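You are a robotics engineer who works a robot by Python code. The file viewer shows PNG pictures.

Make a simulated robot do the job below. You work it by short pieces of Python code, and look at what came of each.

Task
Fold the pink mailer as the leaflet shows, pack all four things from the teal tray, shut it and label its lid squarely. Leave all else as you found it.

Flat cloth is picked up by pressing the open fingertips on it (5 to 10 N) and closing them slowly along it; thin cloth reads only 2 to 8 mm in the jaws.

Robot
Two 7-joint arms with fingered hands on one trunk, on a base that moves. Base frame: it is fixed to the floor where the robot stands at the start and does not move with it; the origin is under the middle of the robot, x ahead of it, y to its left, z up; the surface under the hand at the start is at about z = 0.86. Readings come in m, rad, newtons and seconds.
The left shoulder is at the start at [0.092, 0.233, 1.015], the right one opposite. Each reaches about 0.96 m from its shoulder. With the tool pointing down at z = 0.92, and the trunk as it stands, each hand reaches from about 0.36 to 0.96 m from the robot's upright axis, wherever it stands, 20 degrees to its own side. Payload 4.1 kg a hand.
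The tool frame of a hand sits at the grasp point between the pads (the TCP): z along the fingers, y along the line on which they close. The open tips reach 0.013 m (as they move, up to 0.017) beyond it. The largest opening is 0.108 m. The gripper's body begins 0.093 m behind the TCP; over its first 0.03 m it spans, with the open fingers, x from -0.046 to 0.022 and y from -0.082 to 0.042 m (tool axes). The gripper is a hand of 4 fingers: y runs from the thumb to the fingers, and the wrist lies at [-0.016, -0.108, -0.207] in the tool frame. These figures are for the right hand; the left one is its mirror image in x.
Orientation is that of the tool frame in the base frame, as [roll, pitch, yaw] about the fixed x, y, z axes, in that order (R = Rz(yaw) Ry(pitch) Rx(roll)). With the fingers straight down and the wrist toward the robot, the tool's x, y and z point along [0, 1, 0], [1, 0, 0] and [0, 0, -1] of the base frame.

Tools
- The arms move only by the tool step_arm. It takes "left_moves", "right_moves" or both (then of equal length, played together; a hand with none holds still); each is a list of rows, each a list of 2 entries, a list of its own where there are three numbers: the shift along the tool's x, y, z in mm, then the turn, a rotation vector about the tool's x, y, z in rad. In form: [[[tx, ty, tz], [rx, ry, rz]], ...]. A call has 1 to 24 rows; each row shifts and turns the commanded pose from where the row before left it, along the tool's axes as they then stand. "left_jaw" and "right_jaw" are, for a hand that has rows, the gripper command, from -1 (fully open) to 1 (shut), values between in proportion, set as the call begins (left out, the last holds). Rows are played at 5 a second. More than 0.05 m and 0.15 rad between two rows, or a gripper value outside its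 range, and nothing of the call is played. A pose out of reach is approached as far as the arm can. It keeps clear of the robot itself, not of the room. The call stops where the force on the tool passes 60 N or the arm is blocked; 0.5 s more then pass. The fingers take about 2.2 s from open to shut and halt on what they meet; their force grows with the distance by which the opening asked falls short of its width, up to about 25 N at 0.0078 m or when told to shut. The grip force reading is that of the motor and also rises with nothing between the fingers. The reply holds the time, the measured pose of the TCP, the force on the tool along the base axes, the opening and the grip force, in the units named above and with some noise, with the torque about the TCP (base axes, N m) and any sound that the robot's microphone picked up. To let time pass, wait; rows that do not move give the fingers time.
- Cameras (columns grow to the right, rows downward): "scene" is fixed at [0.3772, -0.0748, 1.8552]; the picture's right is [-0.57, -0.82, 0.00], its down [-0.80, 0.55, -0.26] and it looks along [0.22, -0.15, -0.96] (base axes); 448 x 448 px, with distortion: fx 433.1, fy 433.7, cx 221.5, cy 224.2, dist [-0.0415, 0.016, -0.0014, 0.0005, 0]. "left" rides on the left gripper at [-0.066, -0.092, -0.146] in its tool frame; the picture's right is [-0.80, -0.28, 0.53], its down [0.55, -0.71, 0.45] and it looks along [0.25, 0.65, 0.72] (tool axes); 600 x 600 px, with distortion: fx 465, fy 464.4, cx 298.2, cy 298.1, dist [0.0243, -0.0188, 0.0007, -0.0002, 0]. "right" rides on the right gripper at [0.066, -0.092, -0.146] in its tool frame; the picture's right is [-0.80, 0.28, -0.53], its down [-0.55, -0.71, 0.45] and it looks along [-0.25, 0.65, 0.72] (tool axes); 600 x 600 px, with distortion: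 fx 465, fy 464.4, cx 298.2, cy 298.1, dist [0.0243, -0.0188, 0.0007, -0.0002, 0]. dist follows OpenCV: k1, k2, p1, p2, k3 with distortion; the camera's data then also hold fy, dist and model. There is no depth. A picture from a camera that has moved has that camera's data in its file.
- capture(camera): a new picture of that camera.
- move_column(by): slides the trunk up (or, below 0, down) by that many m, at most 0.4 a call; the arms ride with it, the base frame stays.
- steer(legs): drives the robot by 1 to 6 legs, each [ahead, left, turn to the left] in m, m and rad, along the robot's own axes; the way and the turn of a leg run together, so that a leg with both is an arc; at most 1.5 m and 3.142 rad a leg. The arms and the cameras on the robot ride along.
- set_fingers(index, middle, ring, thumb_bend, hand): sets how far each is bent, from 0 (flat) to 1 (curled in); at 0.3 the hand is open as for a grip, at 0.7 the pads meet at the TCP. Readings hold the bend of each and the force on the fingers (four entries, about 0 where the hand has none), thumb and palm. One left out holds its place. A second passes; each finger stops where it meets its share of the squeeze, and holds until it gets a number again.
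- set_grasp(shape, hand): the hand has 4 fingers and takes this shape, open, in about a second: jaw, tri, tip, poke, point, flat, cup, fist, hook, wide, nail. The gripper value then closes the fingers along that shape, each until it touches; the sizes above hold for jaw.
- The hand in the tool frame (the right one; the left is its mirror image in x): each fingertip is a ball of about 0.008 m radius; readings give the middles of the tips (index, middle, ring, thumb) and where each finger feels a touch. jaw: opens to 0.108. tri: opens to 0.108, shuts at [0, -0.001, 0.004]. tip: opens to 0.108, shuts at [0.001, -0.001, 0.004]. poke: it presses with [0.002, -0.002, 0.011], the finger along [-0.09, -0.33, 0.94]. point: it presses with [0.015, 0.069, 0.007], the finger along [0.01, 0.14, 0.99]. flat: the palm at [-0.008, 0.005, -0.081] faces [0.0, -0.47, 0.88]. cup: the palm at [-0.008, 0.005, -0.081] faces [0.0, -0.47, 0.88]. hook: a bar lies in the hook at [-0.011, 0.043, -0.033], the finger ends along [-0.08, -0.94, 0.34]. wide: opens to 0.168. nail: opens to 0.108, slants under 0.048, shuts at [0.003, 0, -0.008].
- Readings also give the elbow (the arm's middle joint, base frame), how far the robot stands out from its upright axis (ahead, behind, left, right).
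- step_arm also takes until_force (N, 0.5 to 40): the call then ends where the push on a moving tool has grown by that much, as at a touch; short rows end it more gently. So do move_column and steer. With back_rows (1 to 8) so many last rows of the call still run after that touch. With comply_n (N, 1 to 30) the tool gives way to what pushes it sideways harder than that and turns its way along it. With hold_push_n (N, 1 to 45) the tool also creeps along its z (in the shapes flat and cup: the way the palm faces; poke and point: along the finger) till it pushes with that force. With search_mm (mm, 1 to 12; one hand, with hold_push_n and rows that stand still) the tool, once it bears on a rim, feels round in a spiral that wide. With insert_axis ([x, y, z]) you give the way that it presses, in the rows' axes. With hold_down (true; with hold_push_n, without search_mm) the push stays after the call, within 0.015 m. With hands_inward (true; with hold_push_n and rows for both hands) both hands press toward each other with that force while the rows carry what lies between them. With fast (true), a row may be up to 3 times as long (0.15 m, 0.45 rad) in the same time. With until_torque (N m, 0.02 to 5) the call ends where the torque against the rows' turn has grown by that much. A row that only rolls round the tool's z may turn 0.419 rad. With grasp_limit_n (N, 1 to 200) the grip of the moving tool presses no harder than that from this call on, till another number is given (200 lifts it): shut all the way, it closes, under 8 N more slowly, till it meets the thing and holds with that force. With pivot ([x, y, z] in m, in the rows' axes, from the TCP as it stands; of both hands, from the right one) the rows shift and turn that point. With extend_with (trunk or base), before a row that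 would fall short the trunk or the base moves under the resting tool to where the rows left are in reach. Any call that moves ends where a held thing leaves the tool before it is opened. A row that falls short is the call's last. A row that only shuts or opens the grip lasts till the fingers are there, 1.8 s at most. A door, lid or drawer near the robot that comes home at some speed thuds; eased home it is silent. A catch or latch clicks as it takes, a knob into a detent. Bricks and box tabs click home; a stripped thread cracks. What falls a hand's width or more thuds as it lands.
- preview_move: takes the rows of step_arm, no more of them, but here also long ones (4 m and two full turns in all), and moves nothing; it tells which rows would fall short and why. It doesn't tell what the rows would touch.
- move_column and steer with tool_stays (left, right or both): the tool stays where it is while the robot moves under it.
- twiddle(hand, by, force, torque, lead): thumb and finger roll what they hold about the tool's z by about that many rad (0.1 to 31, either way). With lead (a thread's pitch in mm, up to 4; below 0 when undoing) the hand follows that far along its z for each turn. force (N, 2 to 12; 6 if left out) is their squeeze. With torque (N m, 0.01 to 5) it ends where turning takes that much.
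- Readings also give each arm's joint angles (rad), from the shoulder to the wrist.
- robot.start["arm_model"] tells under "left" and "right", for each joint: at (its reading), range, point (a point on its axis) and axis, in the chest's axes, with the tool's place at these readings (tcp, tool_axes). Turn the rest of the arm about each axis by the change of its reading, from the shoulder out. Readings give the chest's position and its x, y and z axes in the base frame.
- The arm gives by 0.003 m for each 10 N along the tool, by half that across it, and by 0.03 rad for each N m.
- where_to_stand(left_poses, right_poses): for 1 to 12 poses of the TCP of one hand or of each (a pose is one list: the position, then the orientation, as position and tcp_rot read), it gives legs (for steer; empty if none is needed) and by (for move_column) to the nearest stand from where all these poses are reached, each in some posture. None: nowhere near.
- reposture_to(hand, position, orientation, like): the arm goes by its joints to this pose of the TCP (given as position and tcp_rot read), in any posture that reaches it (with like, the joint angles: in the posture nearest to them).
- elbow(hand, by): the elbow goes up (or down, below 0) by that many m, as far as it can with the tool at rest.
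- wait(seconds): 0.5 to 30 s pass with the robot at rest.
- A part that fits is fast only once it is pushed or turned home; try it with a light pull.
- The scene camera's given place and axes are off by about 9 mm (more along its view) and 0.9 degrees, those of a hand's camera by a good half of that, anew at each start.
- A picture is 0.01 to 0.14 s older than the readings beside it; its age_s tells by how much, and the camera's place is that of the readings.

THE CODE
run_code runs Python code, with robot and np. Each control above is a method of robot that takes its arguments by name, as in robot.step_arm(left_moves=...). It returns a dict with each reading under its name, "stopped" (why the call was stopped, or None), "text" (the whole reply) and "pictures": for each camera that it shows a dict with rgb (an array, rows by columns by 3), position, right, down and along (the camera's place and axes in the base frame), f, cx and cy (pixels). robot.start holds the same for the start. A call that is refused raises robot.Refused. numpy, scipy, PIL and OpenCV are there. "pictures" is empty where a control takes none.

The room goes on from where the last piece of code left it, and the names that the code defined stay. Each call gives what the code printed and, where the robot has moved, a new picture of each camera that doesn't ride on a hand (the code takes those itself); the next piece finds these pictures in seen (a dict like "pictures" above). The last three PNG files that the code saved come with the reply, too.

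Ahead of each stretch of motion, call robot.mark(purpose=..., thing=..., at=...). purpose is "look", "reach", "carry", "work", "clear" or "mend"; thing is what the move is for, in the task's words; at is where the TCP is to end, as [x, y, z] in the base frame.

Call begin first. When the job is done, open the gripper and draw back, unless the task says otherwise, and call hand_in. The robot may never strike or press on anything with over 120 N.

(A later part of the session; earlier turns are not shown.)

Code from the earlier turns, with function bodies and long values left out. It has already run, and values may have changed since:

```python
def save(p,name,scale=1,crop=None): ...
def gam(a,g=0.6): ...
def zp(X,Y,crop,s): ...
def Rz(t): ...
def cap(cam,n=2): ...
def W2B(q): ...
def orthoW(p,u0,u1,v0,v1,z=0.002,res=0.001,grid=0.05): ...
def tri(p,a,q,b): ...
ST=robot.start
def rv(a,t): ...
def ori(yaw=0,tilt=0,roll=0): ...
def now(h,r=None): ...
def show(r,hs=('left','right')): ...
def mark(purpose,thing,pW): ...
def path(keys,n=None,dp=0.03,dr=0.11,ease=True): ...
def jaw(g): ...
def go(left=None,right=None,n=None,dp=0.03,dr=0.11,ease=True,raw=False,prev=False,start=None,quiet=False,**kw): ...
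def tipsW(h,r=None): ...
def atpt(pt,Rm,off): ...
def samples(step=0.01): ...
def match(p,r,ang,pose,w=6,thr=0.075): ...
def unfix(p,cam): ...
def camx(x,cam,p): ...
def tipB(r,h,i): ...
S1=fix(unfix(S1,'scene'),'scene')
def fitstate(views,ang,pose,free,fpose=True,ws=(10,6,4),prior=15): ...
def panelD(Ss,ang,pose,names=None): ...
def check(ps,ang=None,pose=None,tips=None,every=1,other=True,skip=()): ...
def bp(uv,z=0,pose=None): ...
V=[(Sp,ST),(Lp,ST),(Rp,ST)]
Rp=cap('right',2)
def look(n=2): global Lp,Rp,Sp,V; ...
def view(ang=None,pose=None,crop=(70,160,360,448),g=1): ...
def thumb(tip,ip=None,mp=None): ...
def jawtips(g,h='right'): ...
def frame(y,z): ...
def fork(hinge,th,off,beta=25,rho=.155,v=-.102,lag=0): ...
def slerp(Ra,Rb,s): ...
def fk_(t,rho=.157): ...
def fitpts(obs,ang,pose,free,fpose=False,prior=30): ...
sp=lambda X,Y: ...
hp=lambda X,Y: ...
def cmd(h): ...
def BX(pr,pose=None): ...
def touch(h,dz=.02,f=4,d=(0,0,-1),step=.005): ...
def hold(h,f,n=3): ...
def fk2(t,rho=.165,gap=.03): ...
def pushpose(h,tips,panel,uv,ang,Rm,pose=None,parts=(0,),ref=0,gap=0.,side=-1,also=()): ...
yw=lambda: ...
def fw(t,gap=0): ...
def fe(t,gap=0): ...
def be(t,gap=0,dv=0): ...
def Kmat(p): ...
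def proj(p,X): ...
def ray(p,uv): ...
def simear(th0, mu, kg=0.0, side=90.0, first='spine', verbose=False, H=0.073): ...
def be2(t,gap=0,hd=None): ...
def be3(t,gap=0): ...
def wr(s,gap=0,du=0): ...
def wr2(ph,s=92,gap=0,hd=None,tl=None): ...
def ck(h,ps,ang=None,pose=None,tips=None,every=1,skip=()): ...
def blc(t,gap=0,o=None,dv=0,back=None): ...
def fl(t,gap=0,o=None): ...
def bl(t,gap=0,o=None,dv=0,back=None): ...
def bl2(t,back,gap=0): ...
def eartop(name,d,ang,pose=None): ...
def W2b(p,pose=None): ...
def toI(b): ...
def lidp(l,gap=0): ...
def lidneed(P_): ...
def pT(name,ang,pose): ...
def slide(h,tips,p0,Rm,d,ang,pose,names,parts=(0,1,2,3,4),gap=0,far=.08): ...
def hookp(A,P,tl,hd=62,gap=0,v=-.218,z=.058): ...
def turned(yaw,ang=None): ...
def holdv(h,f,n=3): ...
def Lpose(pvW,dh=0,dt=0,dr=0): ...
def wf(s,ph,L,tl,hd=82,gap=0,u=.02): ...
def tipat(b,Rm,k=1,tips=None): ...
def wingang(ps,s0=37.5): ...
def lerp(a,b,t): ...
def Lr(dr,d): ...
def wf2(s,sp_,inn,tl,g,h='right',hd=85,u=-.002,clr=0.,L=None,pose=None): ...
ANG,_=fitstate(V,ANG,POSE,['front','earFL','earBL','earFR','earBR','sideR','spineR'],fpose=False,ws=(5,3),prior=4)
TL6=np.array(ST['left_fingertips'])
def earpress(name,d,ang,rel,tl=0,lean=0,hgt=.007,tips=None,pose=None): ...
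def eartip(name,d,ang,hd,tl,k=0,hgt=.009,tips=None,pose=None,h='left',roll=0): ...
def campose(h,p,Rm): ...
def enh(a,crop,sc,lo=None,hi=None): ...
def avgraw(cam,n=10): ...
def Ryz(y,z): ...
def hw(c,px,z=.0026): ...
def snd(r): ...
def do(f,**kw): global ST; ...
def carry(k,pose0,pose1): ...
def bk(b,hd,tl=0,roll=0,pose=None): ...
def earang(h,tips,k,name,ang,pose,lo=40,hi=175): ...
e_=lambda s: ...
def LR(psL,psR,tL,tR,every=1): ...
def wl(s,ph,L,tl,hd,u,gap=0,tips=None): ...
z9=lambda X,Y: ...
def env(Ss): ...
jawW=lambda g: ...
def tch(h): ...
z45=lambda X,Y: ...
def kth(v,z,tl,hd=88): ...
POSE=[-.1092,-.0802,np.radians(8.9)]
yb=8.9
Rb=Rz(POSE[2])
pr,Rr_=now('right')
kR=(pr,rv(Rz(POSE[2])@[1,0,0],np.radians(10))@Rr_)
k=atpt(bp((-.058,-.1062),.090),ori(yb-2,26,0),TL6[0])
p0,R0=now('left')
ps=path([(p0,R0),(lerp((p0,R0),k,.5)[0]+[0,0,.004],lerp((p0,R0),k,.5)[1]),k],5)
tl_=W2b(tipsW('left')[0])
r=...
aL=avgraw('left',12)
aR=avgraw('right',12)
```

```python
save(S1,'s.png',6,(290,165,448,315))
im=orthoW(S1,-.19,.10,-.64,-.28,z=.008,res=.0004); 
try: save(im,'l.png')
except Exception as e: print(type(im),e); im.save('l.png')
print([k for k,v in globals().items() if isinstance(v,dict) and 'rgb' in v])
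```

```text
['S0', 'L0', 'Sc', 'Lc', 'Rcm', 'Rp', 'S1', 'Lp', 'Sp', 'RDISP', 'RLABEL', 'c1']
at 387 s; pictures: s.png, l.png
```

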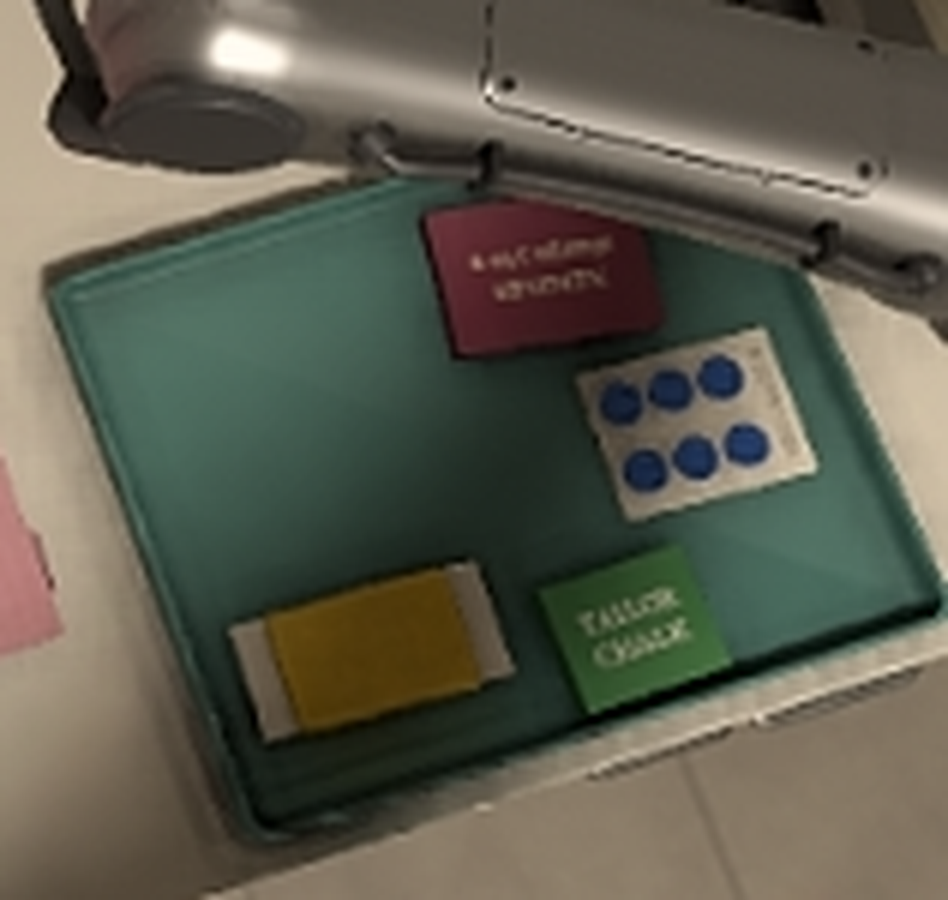

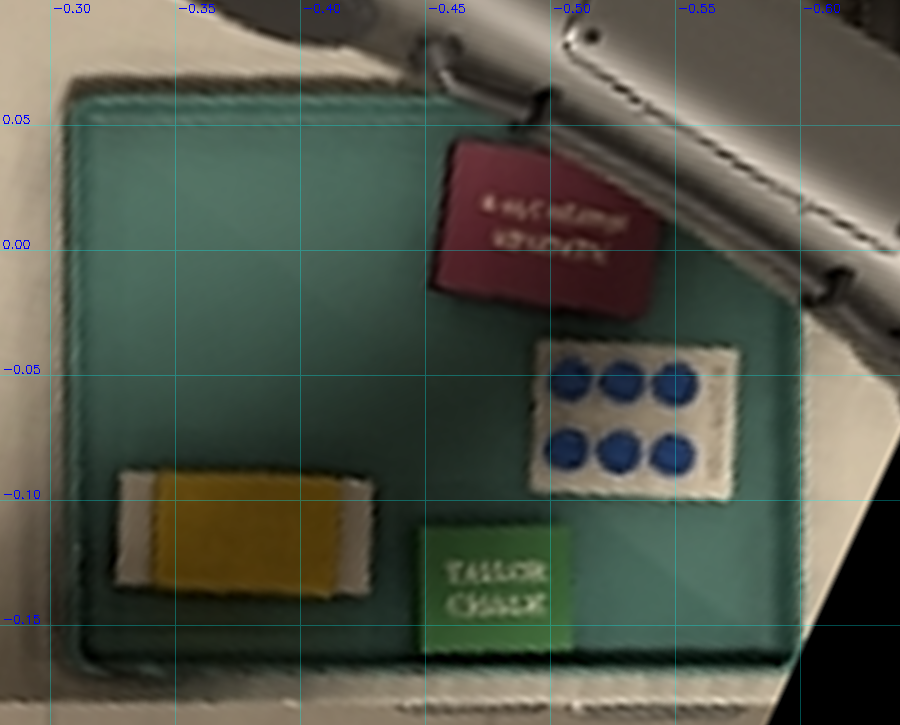

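```python
P0=[-.1095,-.0770,np.radians(8.9)]; P1=[-.083,-.090,np.radians(5)]
T3L=jawtips(.035,'left'); T35R=jawtips(.035)
HL=atpt(bp((-.022,.1135),.094,P1),ori(5-86,22,0),T3L[1]); print(W2b(HL[0],P1)*1e3)
p0,R0=now('left'); c0=(p0+[.003,0,-.011],R0); Rb=Rz(POSE[2])
keys=[c0,(p0+[-.002,.002,.022],R0),(p0+[-.008,.04,.05],lerp(c0,HL,.12)[1]),(np.array([-.165,-.045,.125]),lerp(c0,HL,.5)[1]),(HL[0]+[-.012,-.006,.028],lerp(c0,HL,.92)[1]),HL]
psL=path(keys,19)
poses=[list(np.array(P0)+(np.array(P1)-P0)*e_(np.clip((i+1-4)/6,0,1))) for i in range(19)]
ck('left',psL,ANG,np.array(poses),TL6)
kR0=now('right'); psR=[carry(kR0,P0,q) for q in poses]
print(LR(psL,psR,TL6,np.array(ST['right_fingertips'])))
go(left=psL,right=psR,raw=True,start={'left':c0},prev=True);
```

```text
[-33.7294 137.8828  88.1563]
0 [-188 -191   70] e0 m0.08  [idx:spineR 2] [idx:innerR 2] [mid:spineR 11] [mid:innerR 11] LR 17
1 [-190 -190   86] e0 m0.07  LR 18
2 [-193 -181  101] e0 m0.09  LR 20
3 [-196 -160  113] e0 m0.14  LR 26
4 [-196 -141  117] e0 m0.22  LR 28
5 [-192 -122  120] e0 m0.31  LR 31
6 [-187 -103  122] e0 m0.23  LR 36
7 [-179  -83  124] e0 m0.17  LR 44
8 [-172  -64  125] e0 m0.13  LR 55
9 [-165  -46  125] e0 m0.11  LR 67
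10 [-161  -29  125] e0 m0.10  LR 80
11 [-158  -13  124] e0 m0.11  LR 93
12 [-154    2  123] e0 m0.13  LR 106
13 [-151   15  122] e0 m0.16  LR 117
14 [-148   26  120] e0 m0.19  LR 126
15 [-144   33  118] e0 m0.23  LR 132
16 [-140   39  116] e0 m0.26  LR 135
17 [-134   42  103] e0 m0.31  LR 135
18 [-129   44   88] e0 m0.39  LR 135
[17, 18, 20, 26, 30, 37, 48, 61, 75, 87, 99, 112, 124, 135, 143, 148, 150, 150, 150]
19 rows every row is in reach
left fingertips at the last pose, as now bent (base frame): [[0.434, -0.039, 0.96], [0.452, -0.038, 0.958], [0.47, -0.039, 0.961], [0.455, 0.034, 0.932]]
right fingertips at the last pose, as now bent (base frame): [[0.413, -0.241, 0.884], [0.43, -0.244, 0.884], [0.448, -0.249, 0.887], [0.415, -0.262, 0.887]]
at 387 s; pictures: scene
```

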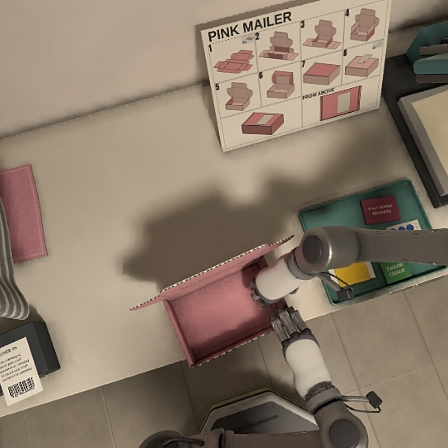

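```python
psR=[(p+[0,0,.0015*min(1,(i+1)/3)],Rm) for i,(p,Rm) in enumerate(psR)]
mark('carry','pink mailer (slide it fully onto the table)',psR[10][0])
r=go(left=psL[:11],right=psR[:11],raw=True,start={'left':c0,'right':kR0},left_jaw=jawW(.035))
look(2)
A1,Pf=fitstate(V,ANG,P1,['back','lid','front'],ws=(8,5,3),prior=3); view(A1,Pf,g=.8)
```

```text
t 390.9 stopped: None
left W [-159.7  -25.8  126.3] y [ 0.683 -0.622  0.383] z [ 0.273 -0.27  -0.923] F [ 1.2 -0.4 -0.2] gap 0.0367 ff [0.1, 0.1, 0.1, 0.1, 0.0, 0.0] q [ 0.65  0.84 -1.17  2.43  0.09 -1.02  1.02]
right W [ -81.4 -208.5   30.1] y [-0.086  0.986 -0.14 ] z [ 0.008 -0.14  -0.99 ] F [-0.7 -0.4  2. ] gap 0.0133 ff [10.3, 5.3, 3.7, 0.0, 18.7, 0.0] q [ 1.67  0.87 -2.37  1.64 -0.2   0.44  1.36]
  > left joints allow a turn about the tool's z of: [3.491, -1.396]
  > right joints allow a turn about the tool's z of: [2.793, -2.967]
  > stops so far: 1, the hardest at 65 N
n [146, 128, 109] pose [-83.6 -91.7] 3.89 {'back': '94.1±0.5', 'lid': '-2.9±0.7', 'front': '90.0±0.2'}
at 391 s; pictures: scene, l.png, r.png, s.png
```

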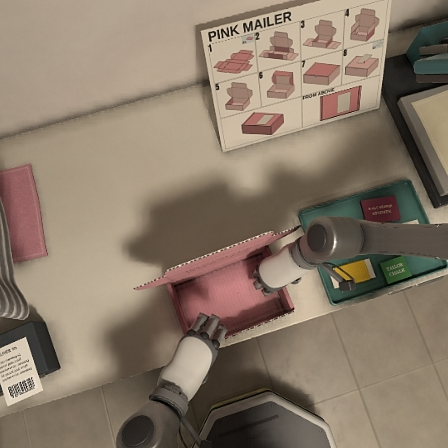

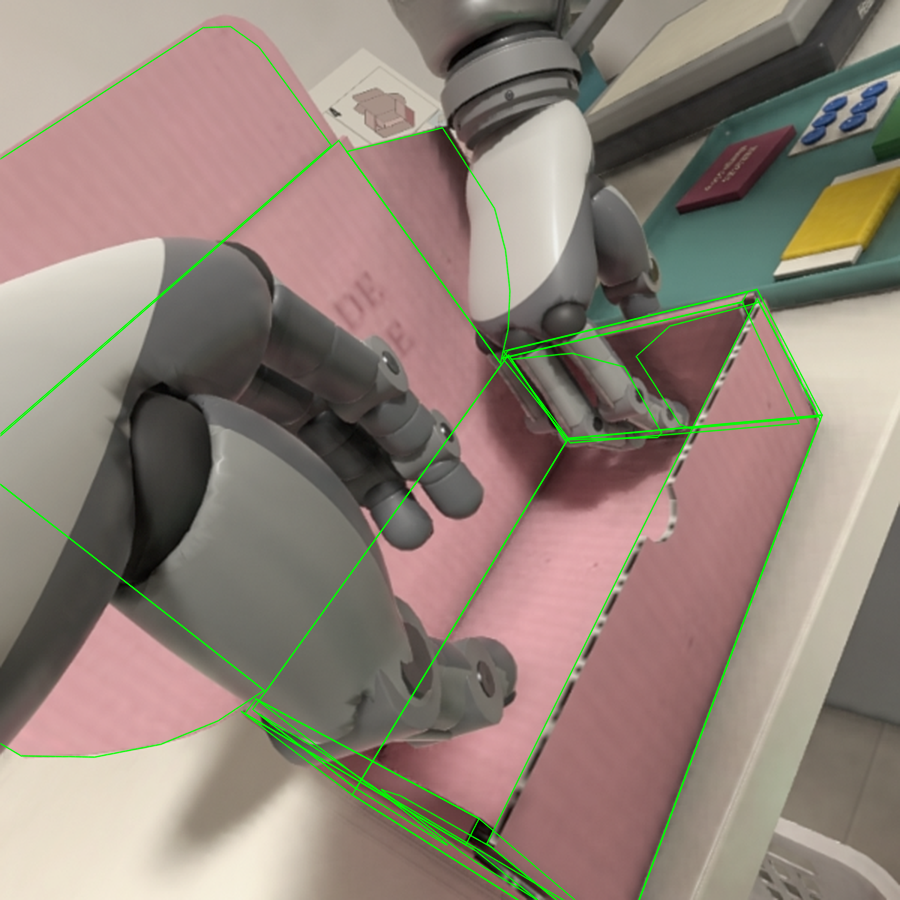

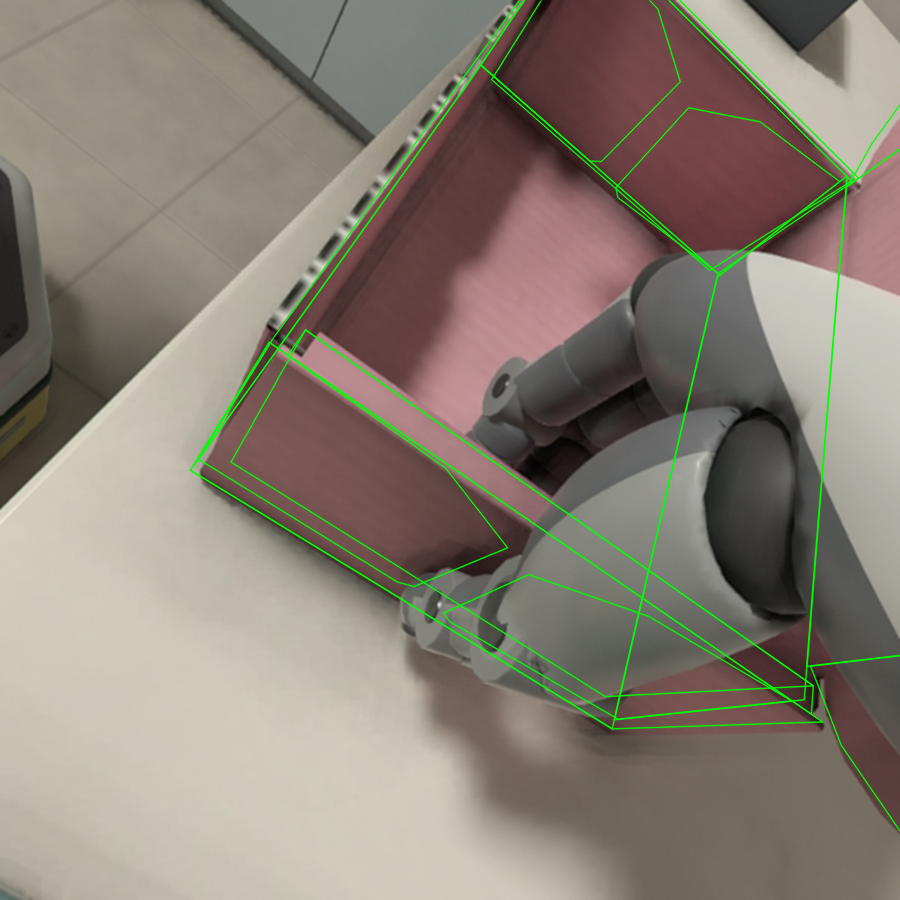

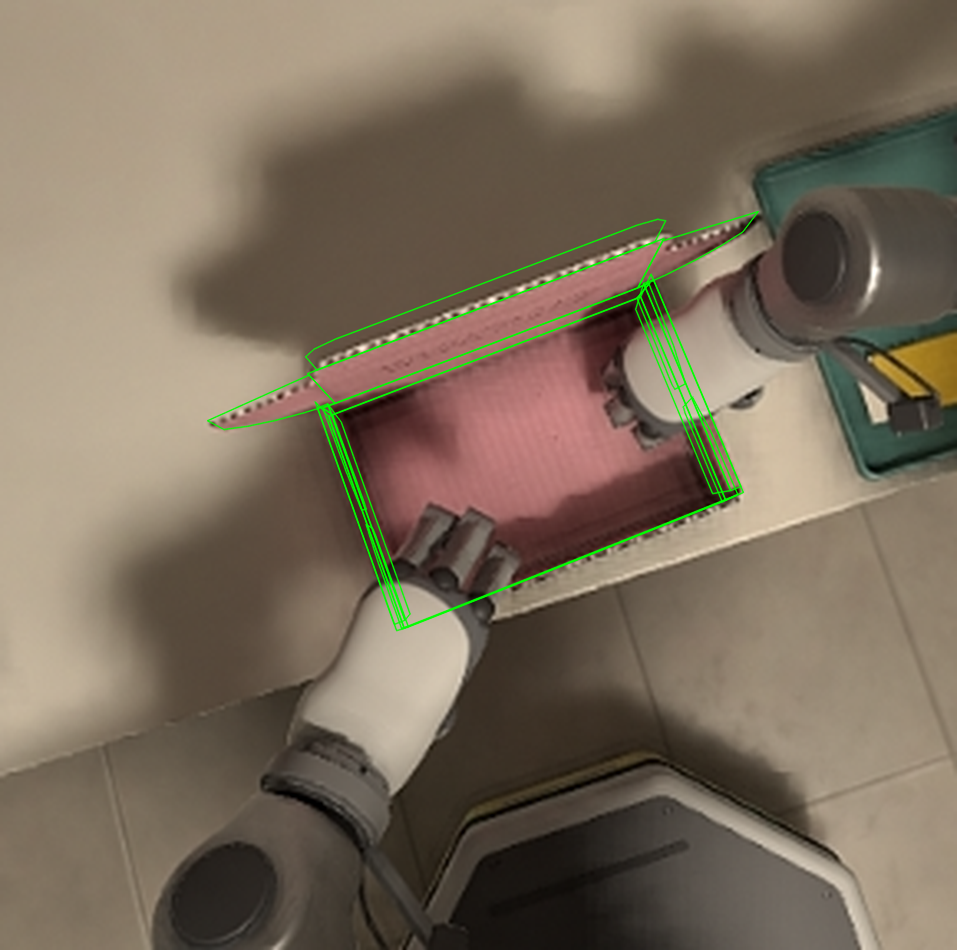

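```python
POSE=[-.0815,-.0912,np.radians(4.1)]; yb=4.1; ANG.update(back=91.5,lid=.5,front=88.5,tuck=5)
LT=cap('left',24); save(enh(LT['rgb'].astype(float),(420,30,600,210),5.3,lo=0,hi=255),'l.png')
ST2=cap('scene',24); save(enh(ST2['rgb'].astype(float),(290,165,448,315),6,lo=0,hi=255),'s.png')
```

```text
at 391 s; pictures: l.png, s.png
```

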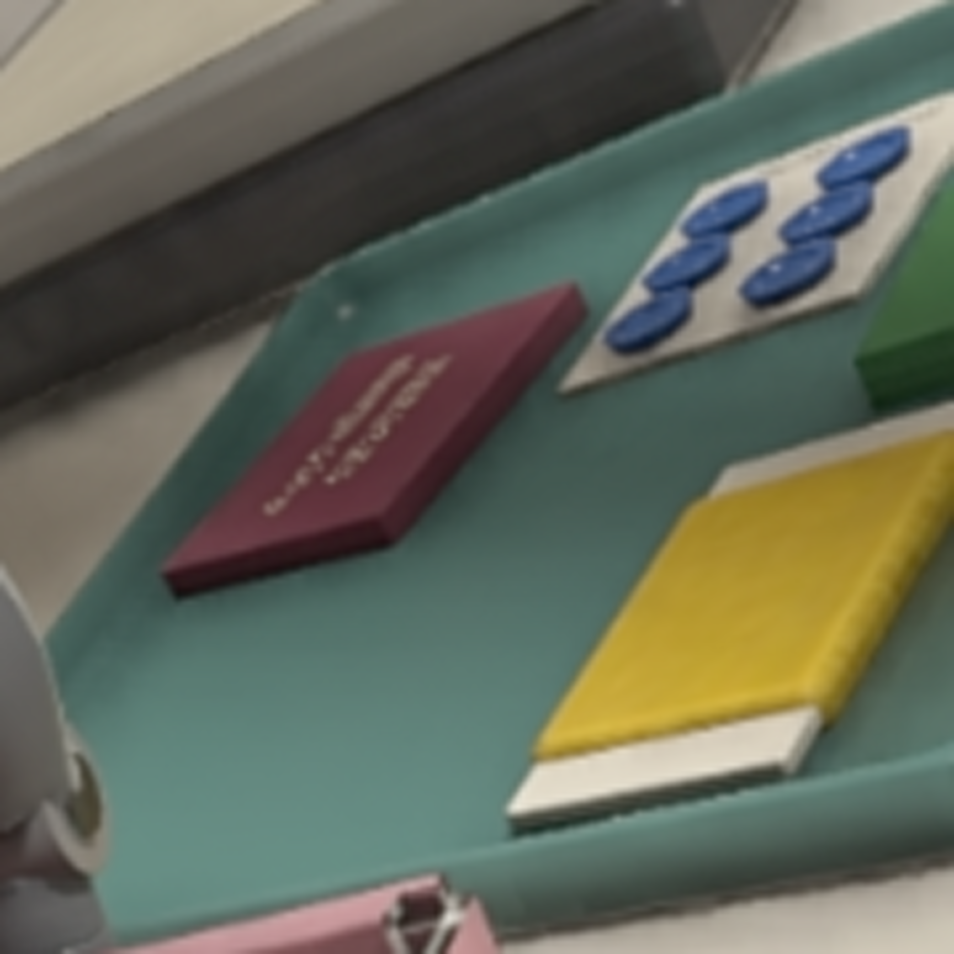

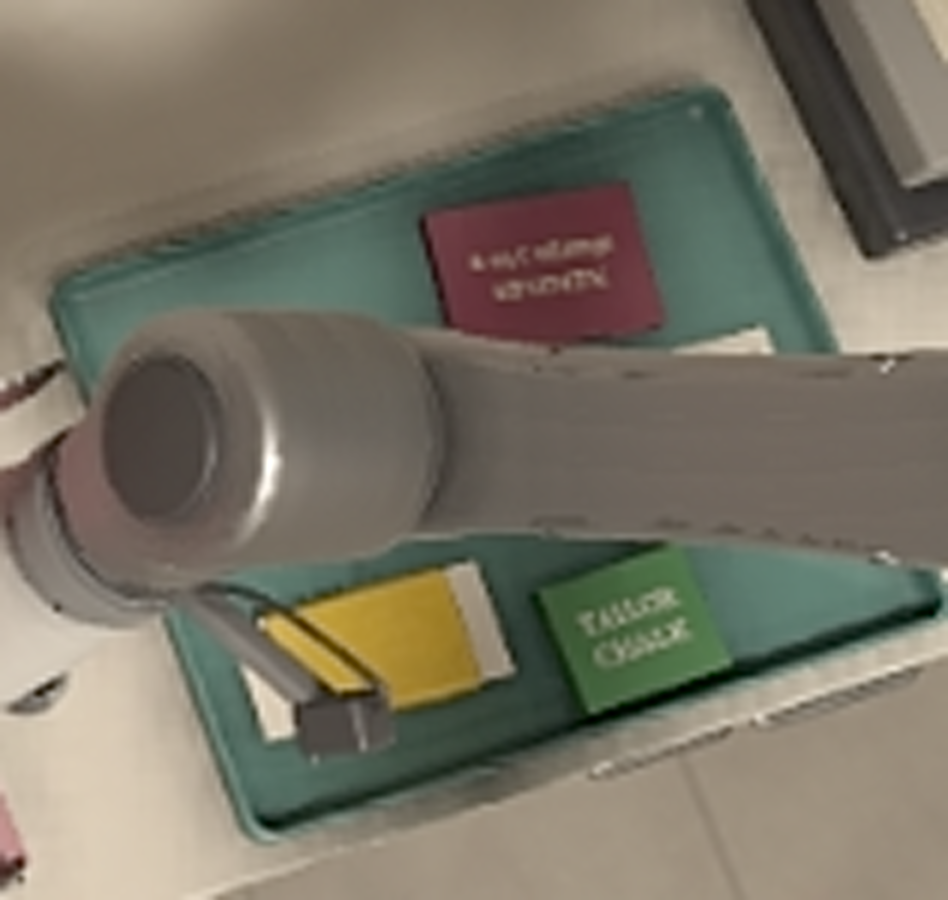

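```python
zl=lambda X,Y: zp(X,Y,(420,30),5.3); zs=lambda X,Y: zp(X,Y,(290,165),6)
PT={}
for nm,l,s_,c in (('mBL',(163,574),(427,213),ST2),('mBR',(350,356),(628,182),ST2),('mFR',(575,283),(665,323),ST2),('mFL',(383,520),(458,357),S1),('cBL',(560,389),(577,375),S1),('cBR',(698,187),(763,325),ST2),('cFL',(858,297),(630,521),S1),('gBL',(858,358),(541,589),ST2),('yBL',(507,812),(228,627),S1),('yFL',(786,766),(266,742),ST2),('yBR',(724,468),(474,562),ST2),('ywBL',(535,752),(266,612),S1),('ywFL',(812,697),(302,733),S1),('btn',(648,316),(620,402),S1),('btn2',(864,152),(745,444),S1),('rimBR',(322,270),(718,90),ST2)):
    a,e=tri(c,zs(*s_),LT,zl(*l)); PT[nm]=a; print(nm,(a*1e3).round(1),round(e*1e3,1))
def hgt(P,px):
    "height of a point under P seen at px in the left picture"
    zz=np.arange(-.01,.04,.0002); q=proj(LT,W2B(np.c_[np.tile(P[:2],(len(zz),1)),zz])); return zz[np.linalg.norm(q-px,axis=1).argmin()]
print('m bottom',hgt(PT['mBL'],zl(176,597)),hgt(PT['mBL'],zl(163,574)),hgt(PT['mFL'],zl(395,545)),hgt(PT['mFL'],zl(383,520)),'g',hgt(PT['gBL'],zl(878,412)),hgt(PT['gBL'],zl(858,358)),'y',hgt(PT['ywFL'],zl(830,727)),hgt(PT['ywFL'],zl(812,697)))
for nm,px,z in (('gBL',(541,589),.021),('gBR',(680,543),.021),('gFR',(733,662),.021),('gFL',(589,713),.021),('cFR',(818,468),.005),('yFR',(516,670),.008),('rimFL',(262,840),.025),('rimFR',(945,612),.025),('rimBL',(52,285),.025)): print(nm,(hw(ST2,zs(*px),z)*1e3).round(1))
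```

```text
mBL [  44.1 -462.8   10.3] 1.4
mBR [  31.7 -545.2   11.4] 0.7
mFR [ -26.9 -535.9   11.6] 0.9
mFL [ -15.2 -452.3   10.3] 0.7
cBL [ -35.4 -496.7    5.9] 0.7
cBR [ -38.7 -575.7    6.8] 0.8
cFL [ -95.2 -493.9    4.6] 2.2
gBL [-110.7 -446.8   13.6] 0.9
yBL [ -88.6 -327.9    9.7] 0.4
yFL [-133.3 -326.     8.5] 1.0
yBR [ -92.8 -427.2   10.3] 1.2
ywBL [ -87.6 -343.8   10.3] 0.5
ywFL [-134.2 -339.4   11.4] 1.4
btn [ -51.5 -507.    10. ] 0.1
btn2 [ -82.  -547.2   10.8] 0.2
rimBR [  56.1 -592.2   18. ] 1.8
m bottom 0.003800000000000036 0.010200000000000051 0.0040000000000000365 0.010200000000000051 g 0.0024000000000000323 0.013600000000000062 y 0.00520000000000004 0.011400000000000058
gBL [-111.5 -444.    21. ]
gBR [-111.1 -502.1   21. ]
gFR [-159.5 -503.3   21. ]
gFL [-160.8 -443.2   21. ]
cFR [ -99.  -573.9    5. ]
yFR [-136.9 -428.     8. ]
rimFL [-167.7 -307.3   25. ]
rimFR [-166.5 -586.9   25. ]
rimBL [  56.5 -305.6   25. ]
at 391 s; pictures: none, as the robot has not moved
```

```python
def kp(u,v,z,hd,tl=0,ro=0): return (np.array([u,v,z],float),ori(hd,tl,ro))
HL=atpt(bp((-.022,.1135),.093),ori(yb-86,22,0),T3L[1])
kL0=now('left'); psL=path([kL0,(HL[0]+[-.014,-.008,.028],lerp(kL0,HL,.85)[1]),HL],10)
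kR0=now('right'); mg=np.array([.0084,-.499])+.012*np.array([np.sin(np.radians(9)),np.cos(np.radians(9))]); print(mg)
KM=kp(*mg,.036,-9)
keys=[kR0,(kR0[0]+[0,-.001,.03],ori(93,-2)),(kR0[0]+[-.003,-.008,.072],ori(86,0)),kp(-.088,-.29,.112,58),kp(-.062,-.39,.095,24),kp(-.005,-.468,.062,-3),KM]
psR=[kR0]*2+path(keys,22); T72=jawtips(.072)
psL=psL+[psL[-1]]*14
ck('right',psR[2:],ANG,POSE,T72); ck('left',psL[:10],ANG,POSE,T3L,every=2); print(LR(psL,psR,T3L,T72))
go(left=psL,right=psR,raw=True,prev=True);
```

```text
[ 0.0103 -0.4871]
0 [ -81 -209   44] e0 m0.27 table 29 LR 109
1 [ -81 -210   61] e0 m0.32  LR 106
2 [ -83 -212   84] e0 m0.34  LR 102
3 [ -84 -216  102] e0 m0.35  LR 104
4 [ -85 -224  105] e0 m0.34  LR 112
5 [ -86 -236  108] e0 m0.33  LR 125
6 [ -87 -253  110] e0 m0.31  LR 142
7 [ -88 -271  112] e0 m0.28  LR 162
8 [ -88 -290  112] e0 m0.24  LR 183
9 [ -87 -308  111] e0 m0.20  LR 204
10 [ -83 -326  109] e0 m0.15  LR 227
11 [ -78 -345  105] e0 m0.10  LR 252
12 [ -72 -364  101] e0 m0.06  LR 277
13 [ -65 -382   97] e0 m0.03  LR 294
14 [ -57 -400   92] e0 m0.02  LR 297
15 [ -47 -417   87] e0 m0.03  LR 300
16 [ -35 -432   82] e0 m0.05  LR 304
17 [ -23 -447   75] e0 m0.10  LR 308
18 [ -12 -459   68] e0 m0.15 tray 36 LR 314
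19 [  -3 -470   60] e0 m0.21 tray 28 LR 319
20 [   4 -480   48] e0 m0.28 table 36 tray 16 LR 324
21 [  10 -487   36] e0 m0.35 table 24 tray 4 LR 329
0 [-160  -20  126] e0 m0.10  LR 113
2 [-157   -3  125] e0 m0.12  LR 127
4 [-151   15  123] e0 m0.18  LR 140
6 [-143   31  118] e0 m0.26  LR 150
8 [-131   41  101] e0 m0.37  LR 155
9 [-125   44   87] e0 m0.44  [idx:spineL 10] [idx:innerL 10] [mid:spineL 10] [mid:innerL 10] LR 156
[113, 120, 127, 130, 134, 143, 156, 173, 193, 215, 236, 257, 280, 304, 328, 345, 345, 346, 346, 346, 346, 347, 347, 348]
24 rows every row is in reach
left fingertips at the last pose, as now bent (base frame): [[0.437, -0.028, 0.953], [0.456, -0.031, 0.953], [0.473, -0.032, 0.957], [0.455, 0.017, 0.935]]
right fingertips at the last pose, as now bent (base frame): [[0.441, -0.55, 0.892], [0.433, -0.566, 0.893], [0.423, -0.582, 0.896], [0.42, -0.547, 0.893]]
at 391 s; pictures: scene
```

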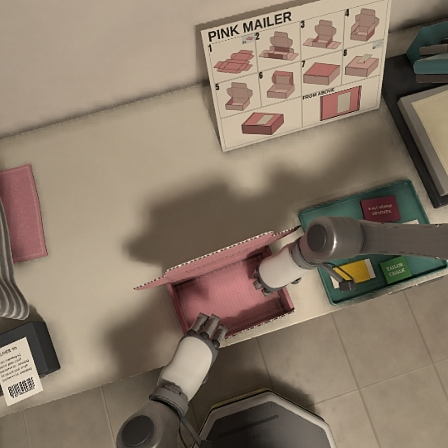

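```python
mg=np.array([.0084,-.499])+np.array([-.005,.001]); KM=kp(*mg,.037,81)
keys=[kR0,(kR0[0]+[0,-.001,.03],ori(93,-2)),(kR0[0]+[-.002,-.008,.073],ori(92,0)),kp(-.082,-.29,.112,90),kp(-.062,-.40,.098,86),kp(-.008,-.485,.066,82),KM]
psR=[kR0]*2+path(keys,17); T96=jawtips(.096)
psL=psL[:10]+[psL[9]]*9
ck('right',psR[2:],ANG,POSE,T96,every=2)
```

```text
0 [ -81 -209   44] e0 m0.27 table 28 LR 108
2 [ -82 -212   86] e0 m0.35  LR 100
4 [ -83 -235  108] e0 m0.39  LR 118
6 [ -82 -298  112] e0 m0.44  LR 177
8 [ -73 -357  106] e0 m0.52  LR 237
10 [ -58 -411   96] e0 m0.59  LR 294
12 [ -30 -457   83] e0 m0.66  LR 349
14 [  -7 -486   65] e0 m0.71 tray 33 LR 353
16 [   3 -498   37] e0 m0.75 table 25 tray 5 LR 354
at 391 s; pictures: none, as the robot has not moved
```

```python
mark('reach','magenta needle packet',KM[0]-[0,0,.019])
r=go(left=psL,right=psR,raw=True,right_jaw=jaw(.096),grasp_limit_n=200); print(np.round(tipsW('right')*1e3,1),(np.array([W2b(t) for t in tipsW('left')])*1e3).round(1))
look(3); view(g=.8); save(gam(Rp['rgb'],.8),'r.png',1.5)
```

```text
t 395.4 stopped: None
left W [-122.2   42.8   86.4] y [ 0.13  -0.919  0.371] z [ 0.063 -0.366 -0.928] F [ 0.6  0.5 -0.4] gap 0.0367 ff [0.0, 0.0, 0.0, 0.1, 0.0, 0.0] q [ 1.42  1.12 -2.03  2.09  0.85  0.19  0.33]
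right W [   3.7 -499.8   33.8] y [ 0.161  0.987 -0.001] z [ 0.002 -0.001 -1.   ] F [ 0.8  0.6 -0.1] gap 0.0989 ff [0.0, 0.0, 0.1, 0.1, 0.1, 0.1] q [ 1.27  1.13 -2.1   0.93 -0.09  1.07  1.07]
  > left joints allow a turn about the tool's z of: [4.712, -2.793]
  > right joints allow a turn about the tool's z of: [4.538, -0.698]
  > stops so far: 1, the hardest at 65 N
[[   3.3 -444.3   28.7]
 [  22.6 -446.7   30.1]
 [  40.  -449.4   34.1]
 [   1.5 -556.1   31.2]] [[-37.8 111.7  91.7]
 [-19.3 112.7  91.9]
 [ -2.5 116.2  96.3]
 [-30.6 159.3  73.4]]
at 395 s; pictures: scene, l.png, s.png, r.png
```

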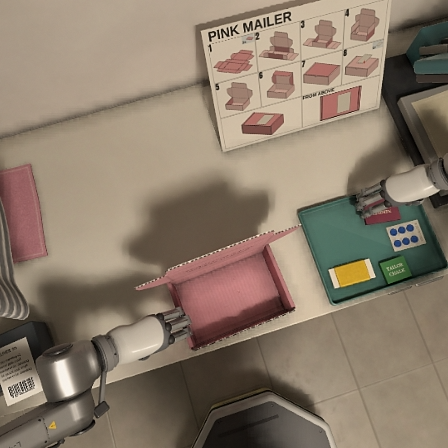

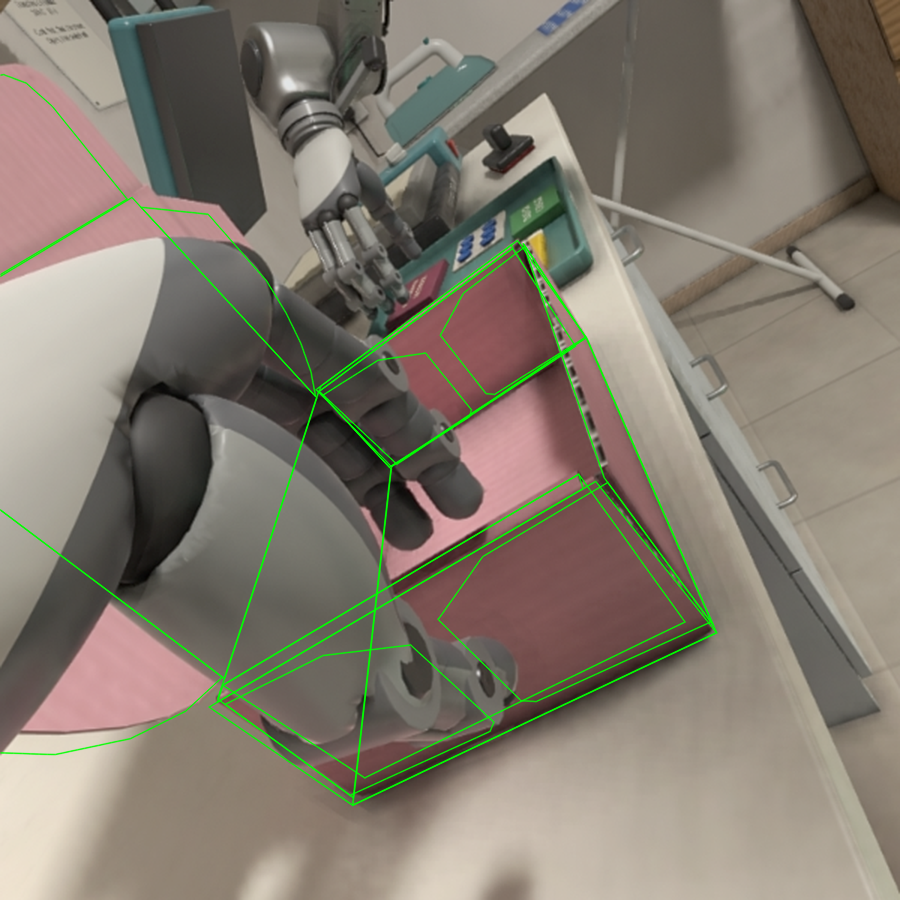

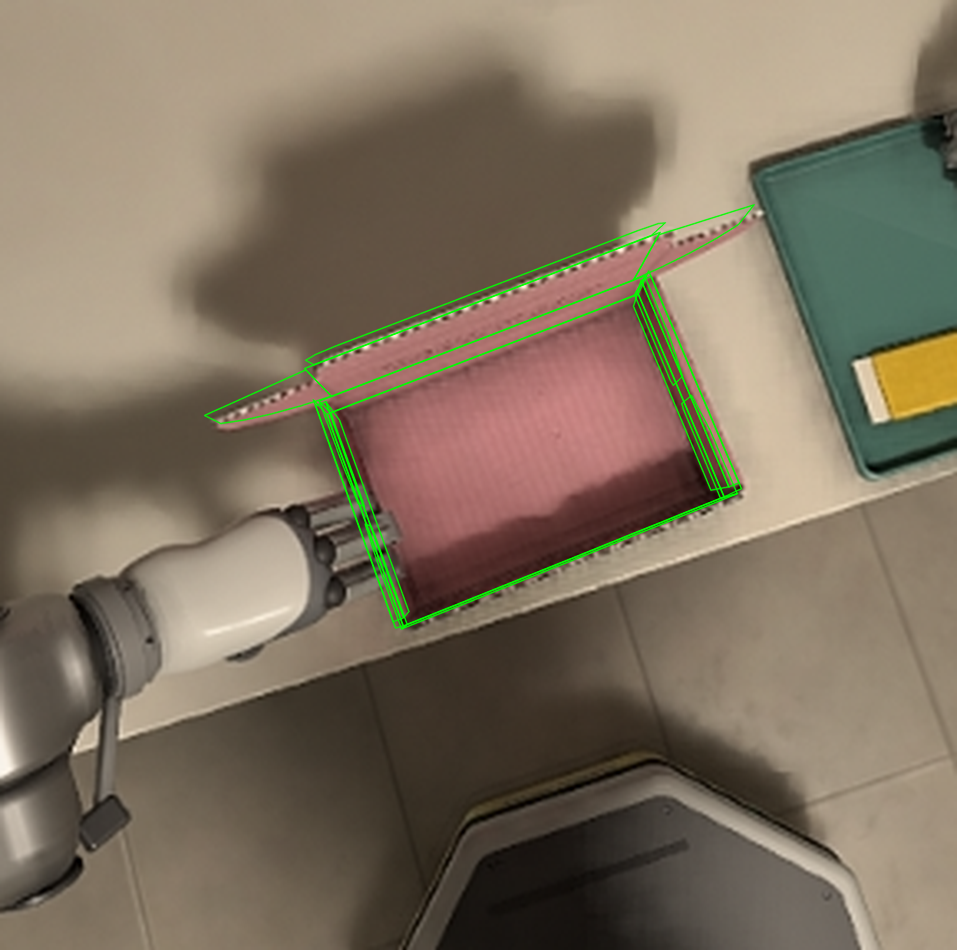

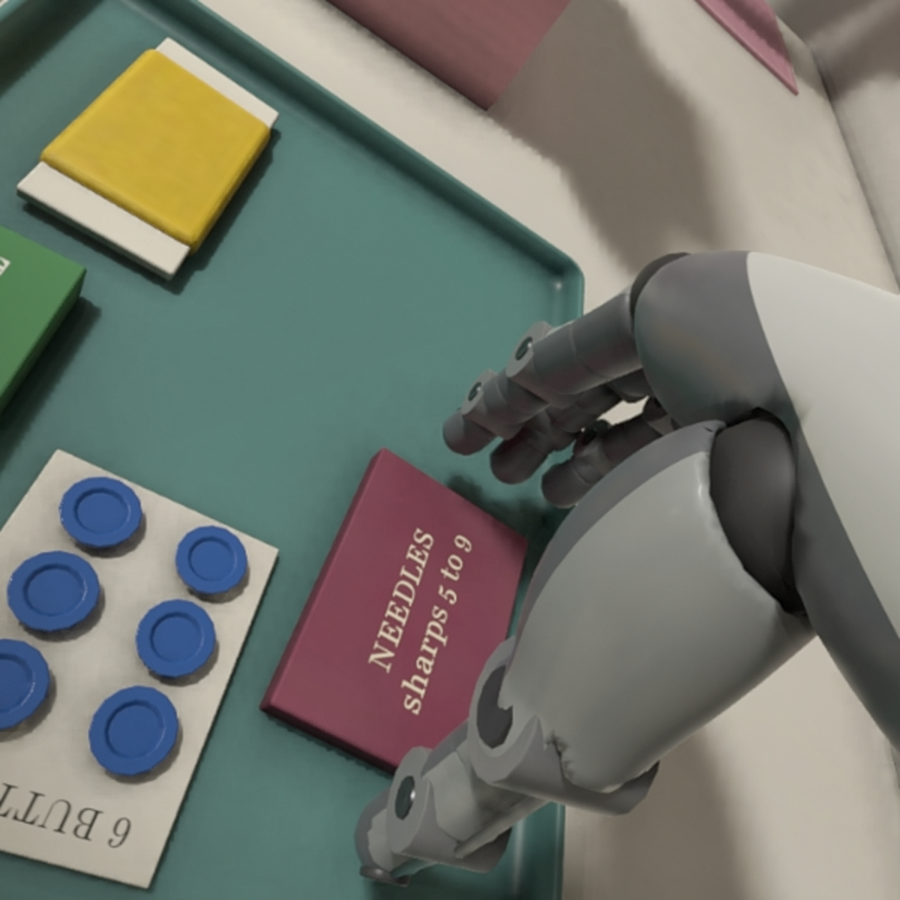

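```python
RT=Rp
for nm,px,z in (('mFL',(383,449),.0105),('mBL',(527,540),.0105),('mFR',(262,703),.0105),('cFL',(58,450),.006),('cBL',(279,549),.006),('cBR',(148,886),.006),('btnBL',(211,560),.0105),('btnBM',(176,638),.0105),('btnBR',(134,730),.0105),('btnFL',(100,513),.0105),('btnFM',(53,591),.0105),('yFR',(17,189),.009),('yBR',(174,274),.009),('yBL',(278,114),.009),('yFL',(168,39),.009),('gBL',(85,268),.015),('rimBL',(578,262),.02),('rimB',(563,850),.02)): print(nm,(hw(RT,hp(*px),z)*1e3).round(1),end='; ')
print()
for nm,r_,l in (('mFL',(383,449),(383,520)),('mFR',(262,703),(575,283)),('cBL',(279,549),(560,389)),('btn',(211,560),(648,316)),('gBL',(85,268),(858,358)),('yBR',(174,274),(724,468))):
    a,e=tri(RT,hp(*r_),LT,zl(*l)); print(nm,(a*1e3).round(1),round(e*1e3,1))
save(enh(avgraw('right',8),(0,290,200,600),3),'r.png')
```

```text
mFL [ -14.8 -452.8   10.5]; mBL [  43.9 -460.7   10.5]; mFR [ -29.  -536.4   10.5]; cFL [ -94.8 -493.2    6. ]; cBL [ -35.5 -495.9    6. ]; cBR [ -39.6 -575.1    6. ]; btnBL [ -52.1 -507.7   10.5]; btnBM [ -53.  -528.4   10.5]; btnBR [ -54.1 -549.2   10.5]; btnFL [ -79.8 -506.5   10.5]; btnFM [ -80.9 -527.    10.5]; yFR [-136.5 -426.3    9. ]; yBR [ -92. -427.    9.]; yBL [ -88.6 -328.5    9. ]; yFL [-132.4 -326.9    9. ]; gBL [-110.8 -445.5   15. ]; rimBL [  52.7 -312.9   20. ]; rimB [  56.3 -551.2   20. ]; 
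mFL [ -14.6 -452.5   10.1] 0.0
mFR [ -27.8 -536.    11.1] 2.9
cBL [ -35.4 -495.9    6.1] 0.1
btn [ -51.7 -507.3    9.9] 0.6
gBL [-111.  -444.9   14.3] 0.0
yBR [ -91.9 -427.8    9.9] 0.1
at 395 s; pictures: r.png
```

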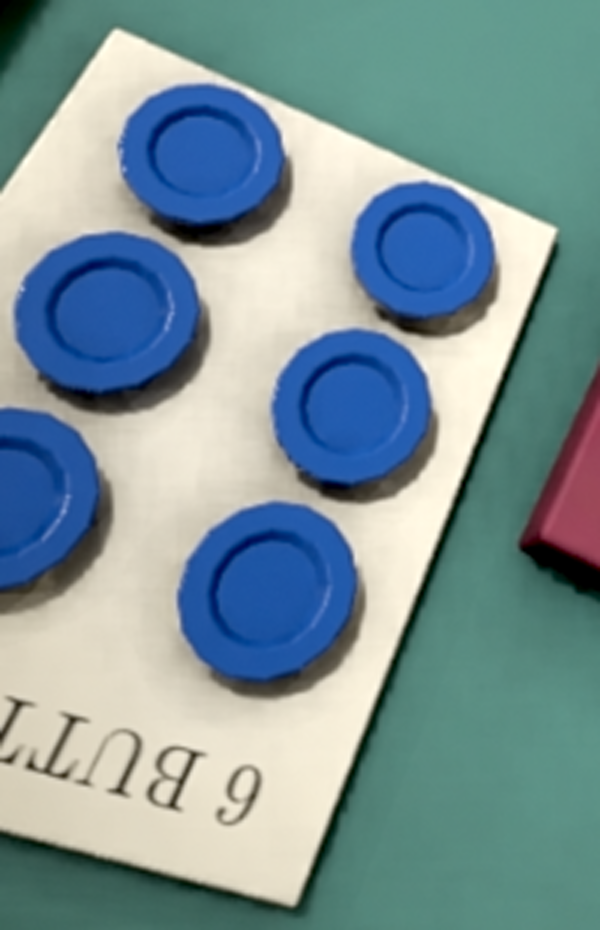

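```python
p0,R0=now('right'); d=np.array([-.003,.002,0])
ps=[(p0+d+[0,0,-.007],R0)]+[(p0+d+[0,0,-.007-.004*i],R0) for i in range(1,5)]
r=go(right=ps,raw=True,until_force=2.5); print(np.round(tipsW('right')*1e3,1))
p0,R0=now('right')
r=go(right=[(p0+[0,0,.0008],R0)]*4,raw=True,right_jaw=1,grasp_limit_n=10); print(np.round(tipsW('right')*1e3,1),r.get('right_touch'),r['right_grasp_force'])
Rp=cap('right',2); save(gam(Rp['rgb'],.8),'r.png',1.5)
```

```text
t 397.1 stopped: stopped in row 5 (right hand): the force on the tool changed by as much as was asked; the commanded pose now lies on the row's line, as far along as the tool got
right W [   1.4 -497.5   16.9] y [0.159 0.987 0.001] z [ 0.002  0.    -1.   ] F [0.3 0.7 0.6] gap 0.0988 ff [0.0, 0.1, 0.0, 0.0, 0.0, 0.1] q [ 1.24  1.12 -2.09  0.92 -0.09  1.05  1.05]
  > right joints allow a turn about the tool's z of: [4.538, -0.698]
  > stops so far: 1, the hardest at 65 N
  > stopped in row 5 (right hand): the force on the tool changed by as much as was asked; the commanded pose now lies on the row's line, as far along as the tool got
[[   0.8 -442.    11.9]
 [  20.1 -444.3   13.3]
 [  37.5 -447.    17.3]
 [  -0.8 -553.8   14.3]]
t 399.8 stopped: None
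right W [   0.2 -496.5   18.6] y [ 0.159  0.987 -0.001] z [ 0.002 -0.001 -1.   ] F [ 0.1 -0.5  0.7] gap 0.0819 ff [5.4, 1.8, 1.0, 0.0, 7.7, 0.0] q [ 1.24  1.12 -2.09  0.93 -0.09  1.05  1.05]
  > right joints allow a turn about the tool's z of: [4.538, -0.698]
  > stops so far: 1, the hardest at 65 N
[[  -2.1 -449.9   14.9]
 [  17.5 -452.3   14.9]
 [  34.8 -457.    18. ]
 [  -1.5 -548.4   15.9]] [[0.0092, 0.0386, 0.004], [-0.0101, 0.0397, 0.0051], [-0.028, 0.0394, 0.0051], [-0.006, -0.0456, 0.0038]] 10.0
at 400 s; pictures: scene, r.png
```

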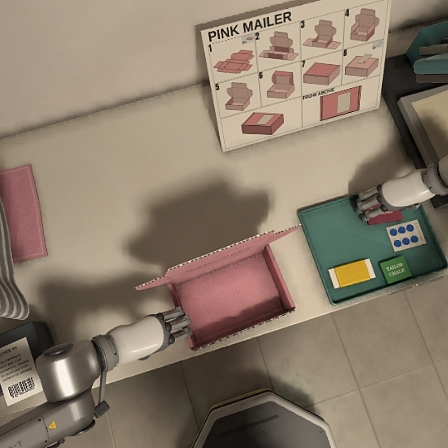

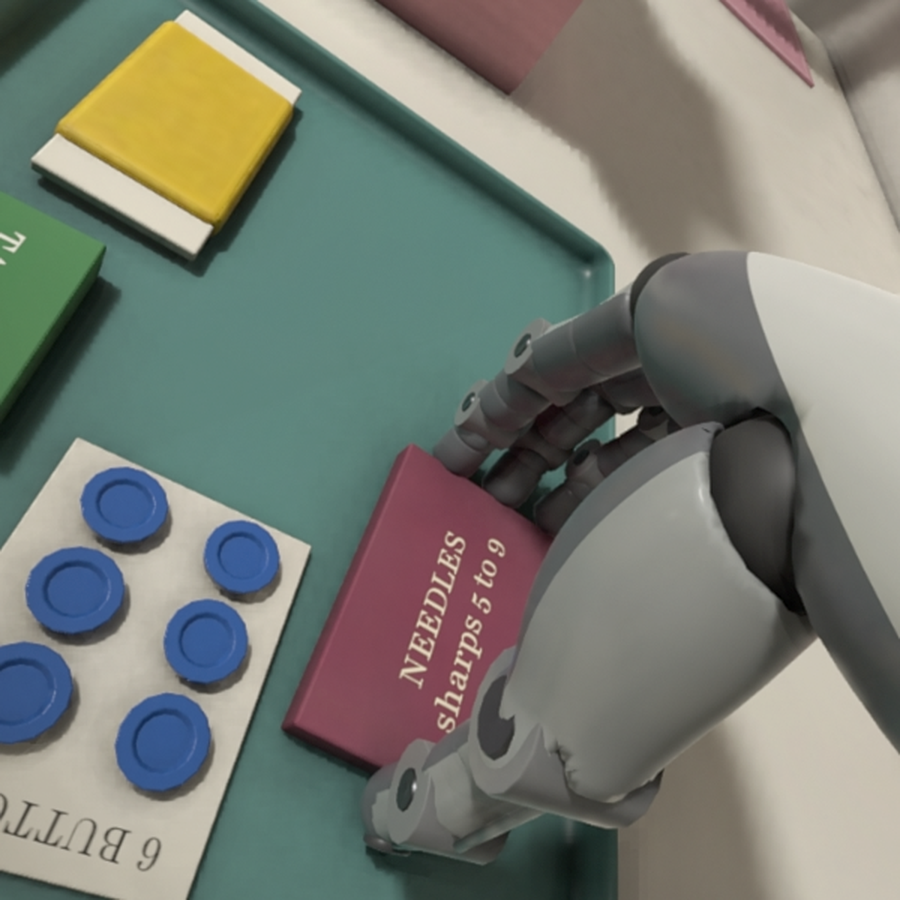

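```python
POSE=[-.0822,-.0920,np.radians(4.1)]; ANG.update(back=91.5,lid=1,tuck=6)
k0=now('right'); dropM=bk((.000,.019,.028),90)
keys=[k0,(k0[0]+[-.002,0,.022],k0[1]),kp(-.03,-.46,.085,84),kp(-.078,-.35,.118,89),kp(-.085,-.20,.122,93),bk((-.002,.0,.105),90),bk((0,.014,.06),90),dropM]
ps=path(keys,22); ck('right',ps,ANG,POSE,every=2)
mark('carry','magenta needle packet',dropM[0]-[0,0,.012])
r=go(right=ps[:4],raw=True); print(r.get('right_touch'))
if r['stopped'] is None and sum(r['right_finger forces'])>6:
    r=go(right=ps[4:],raw=True,start={'right':ps[3]})
Rp=cap('right',2); save(gam(Rp['rgb'],.8),'r.png',1.5)
```

```text
0 [  -1 -497   34] e0 m0.51 table 22 tray 2 LR 349
2 [ -13 -485   65] e0 m0.57 tray 33 LR 348
4 [ -36 -451   90] e0 m0.63  LR 348
6 [ -61 -405  108] e0 m0.67  LR 342
8 [ -78 -348  118] e0 m0.70  LR 283
10 [ -83 -287  121] e0 m0.73  LR 222
12 [ -85 -224  122] e0 m0.74  LR 159
14 [ -85 -160  120] e0 m0.74  LR 97
16 [ -84 -104  110] e0 m0.74  [body:tuck 6] [arm:tuck -2] LR 43
18 [-84 -83  82] e0 m0.74  [body:tuck -0] [arm:tuck -7] [arm:dustR 10] LR 22
20 [-83 -75  43] e0 m0.74 table 31 [body:tuck 1] [body:lid 11] [arm:dustR -19] [arm:tuck -7] LR 23
21 [-84 -73  28] e0 m0.75 table 16 [body:tuck 4] [body:lid 9] [arm:dustR -20] [arm:lid -6] LR 27
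t 401.2 stopped: None
right W [ -26.3 -466.2   79.7] y [ 0.118  0.993 -0.001] z [-0.002 -0.    -1.   ] F [-1.  -0.1  0.2] gap 0.0798 ff [5.9, 1.6, 0.6, 0.0, 7.4, 0.0] q [ 1.39  1.26 -2.09  1.21 -0.22  0.98  1.17]
  > right joints allow a turn about the tool's z of: [4.189, -4.712]
  > stops so far: 1, the hardest at 65 N
[[0.0091, 0.0392, 0.004], [-0.0107, 0.0401, 0.0045], [-0.0265, 0.04, 0.0068], [-0.0059, -0.0446, 0.0051]]
t 402.8 stopped: stopped in row 6 (right hand): the held thing left the tool; the commanded pose is now the measured one
right W [ -71.5 -374.4  113.5] y [ 0.04   0.999 -0.001] z [ 0.009 -0.001 -1.   ] F [ 0.7 -0.1 -0.7] gap 0.0524 ff [0.1, 0.0, 0.0, 0.0, 0.0, 0.0] q [ 1.53  1.33 -2.11  1.56 -0.37  0.8   1.33]
  > right joints allow a turn about the tool's z of: [3.142, -5.061]
  > stops so far: 1, the hardest at 65 N
  > stopped in row 6 (right hand): the held thing left the tool; the commanded pose is now the measured one
at 403 s; pictures: scene, r.png
```

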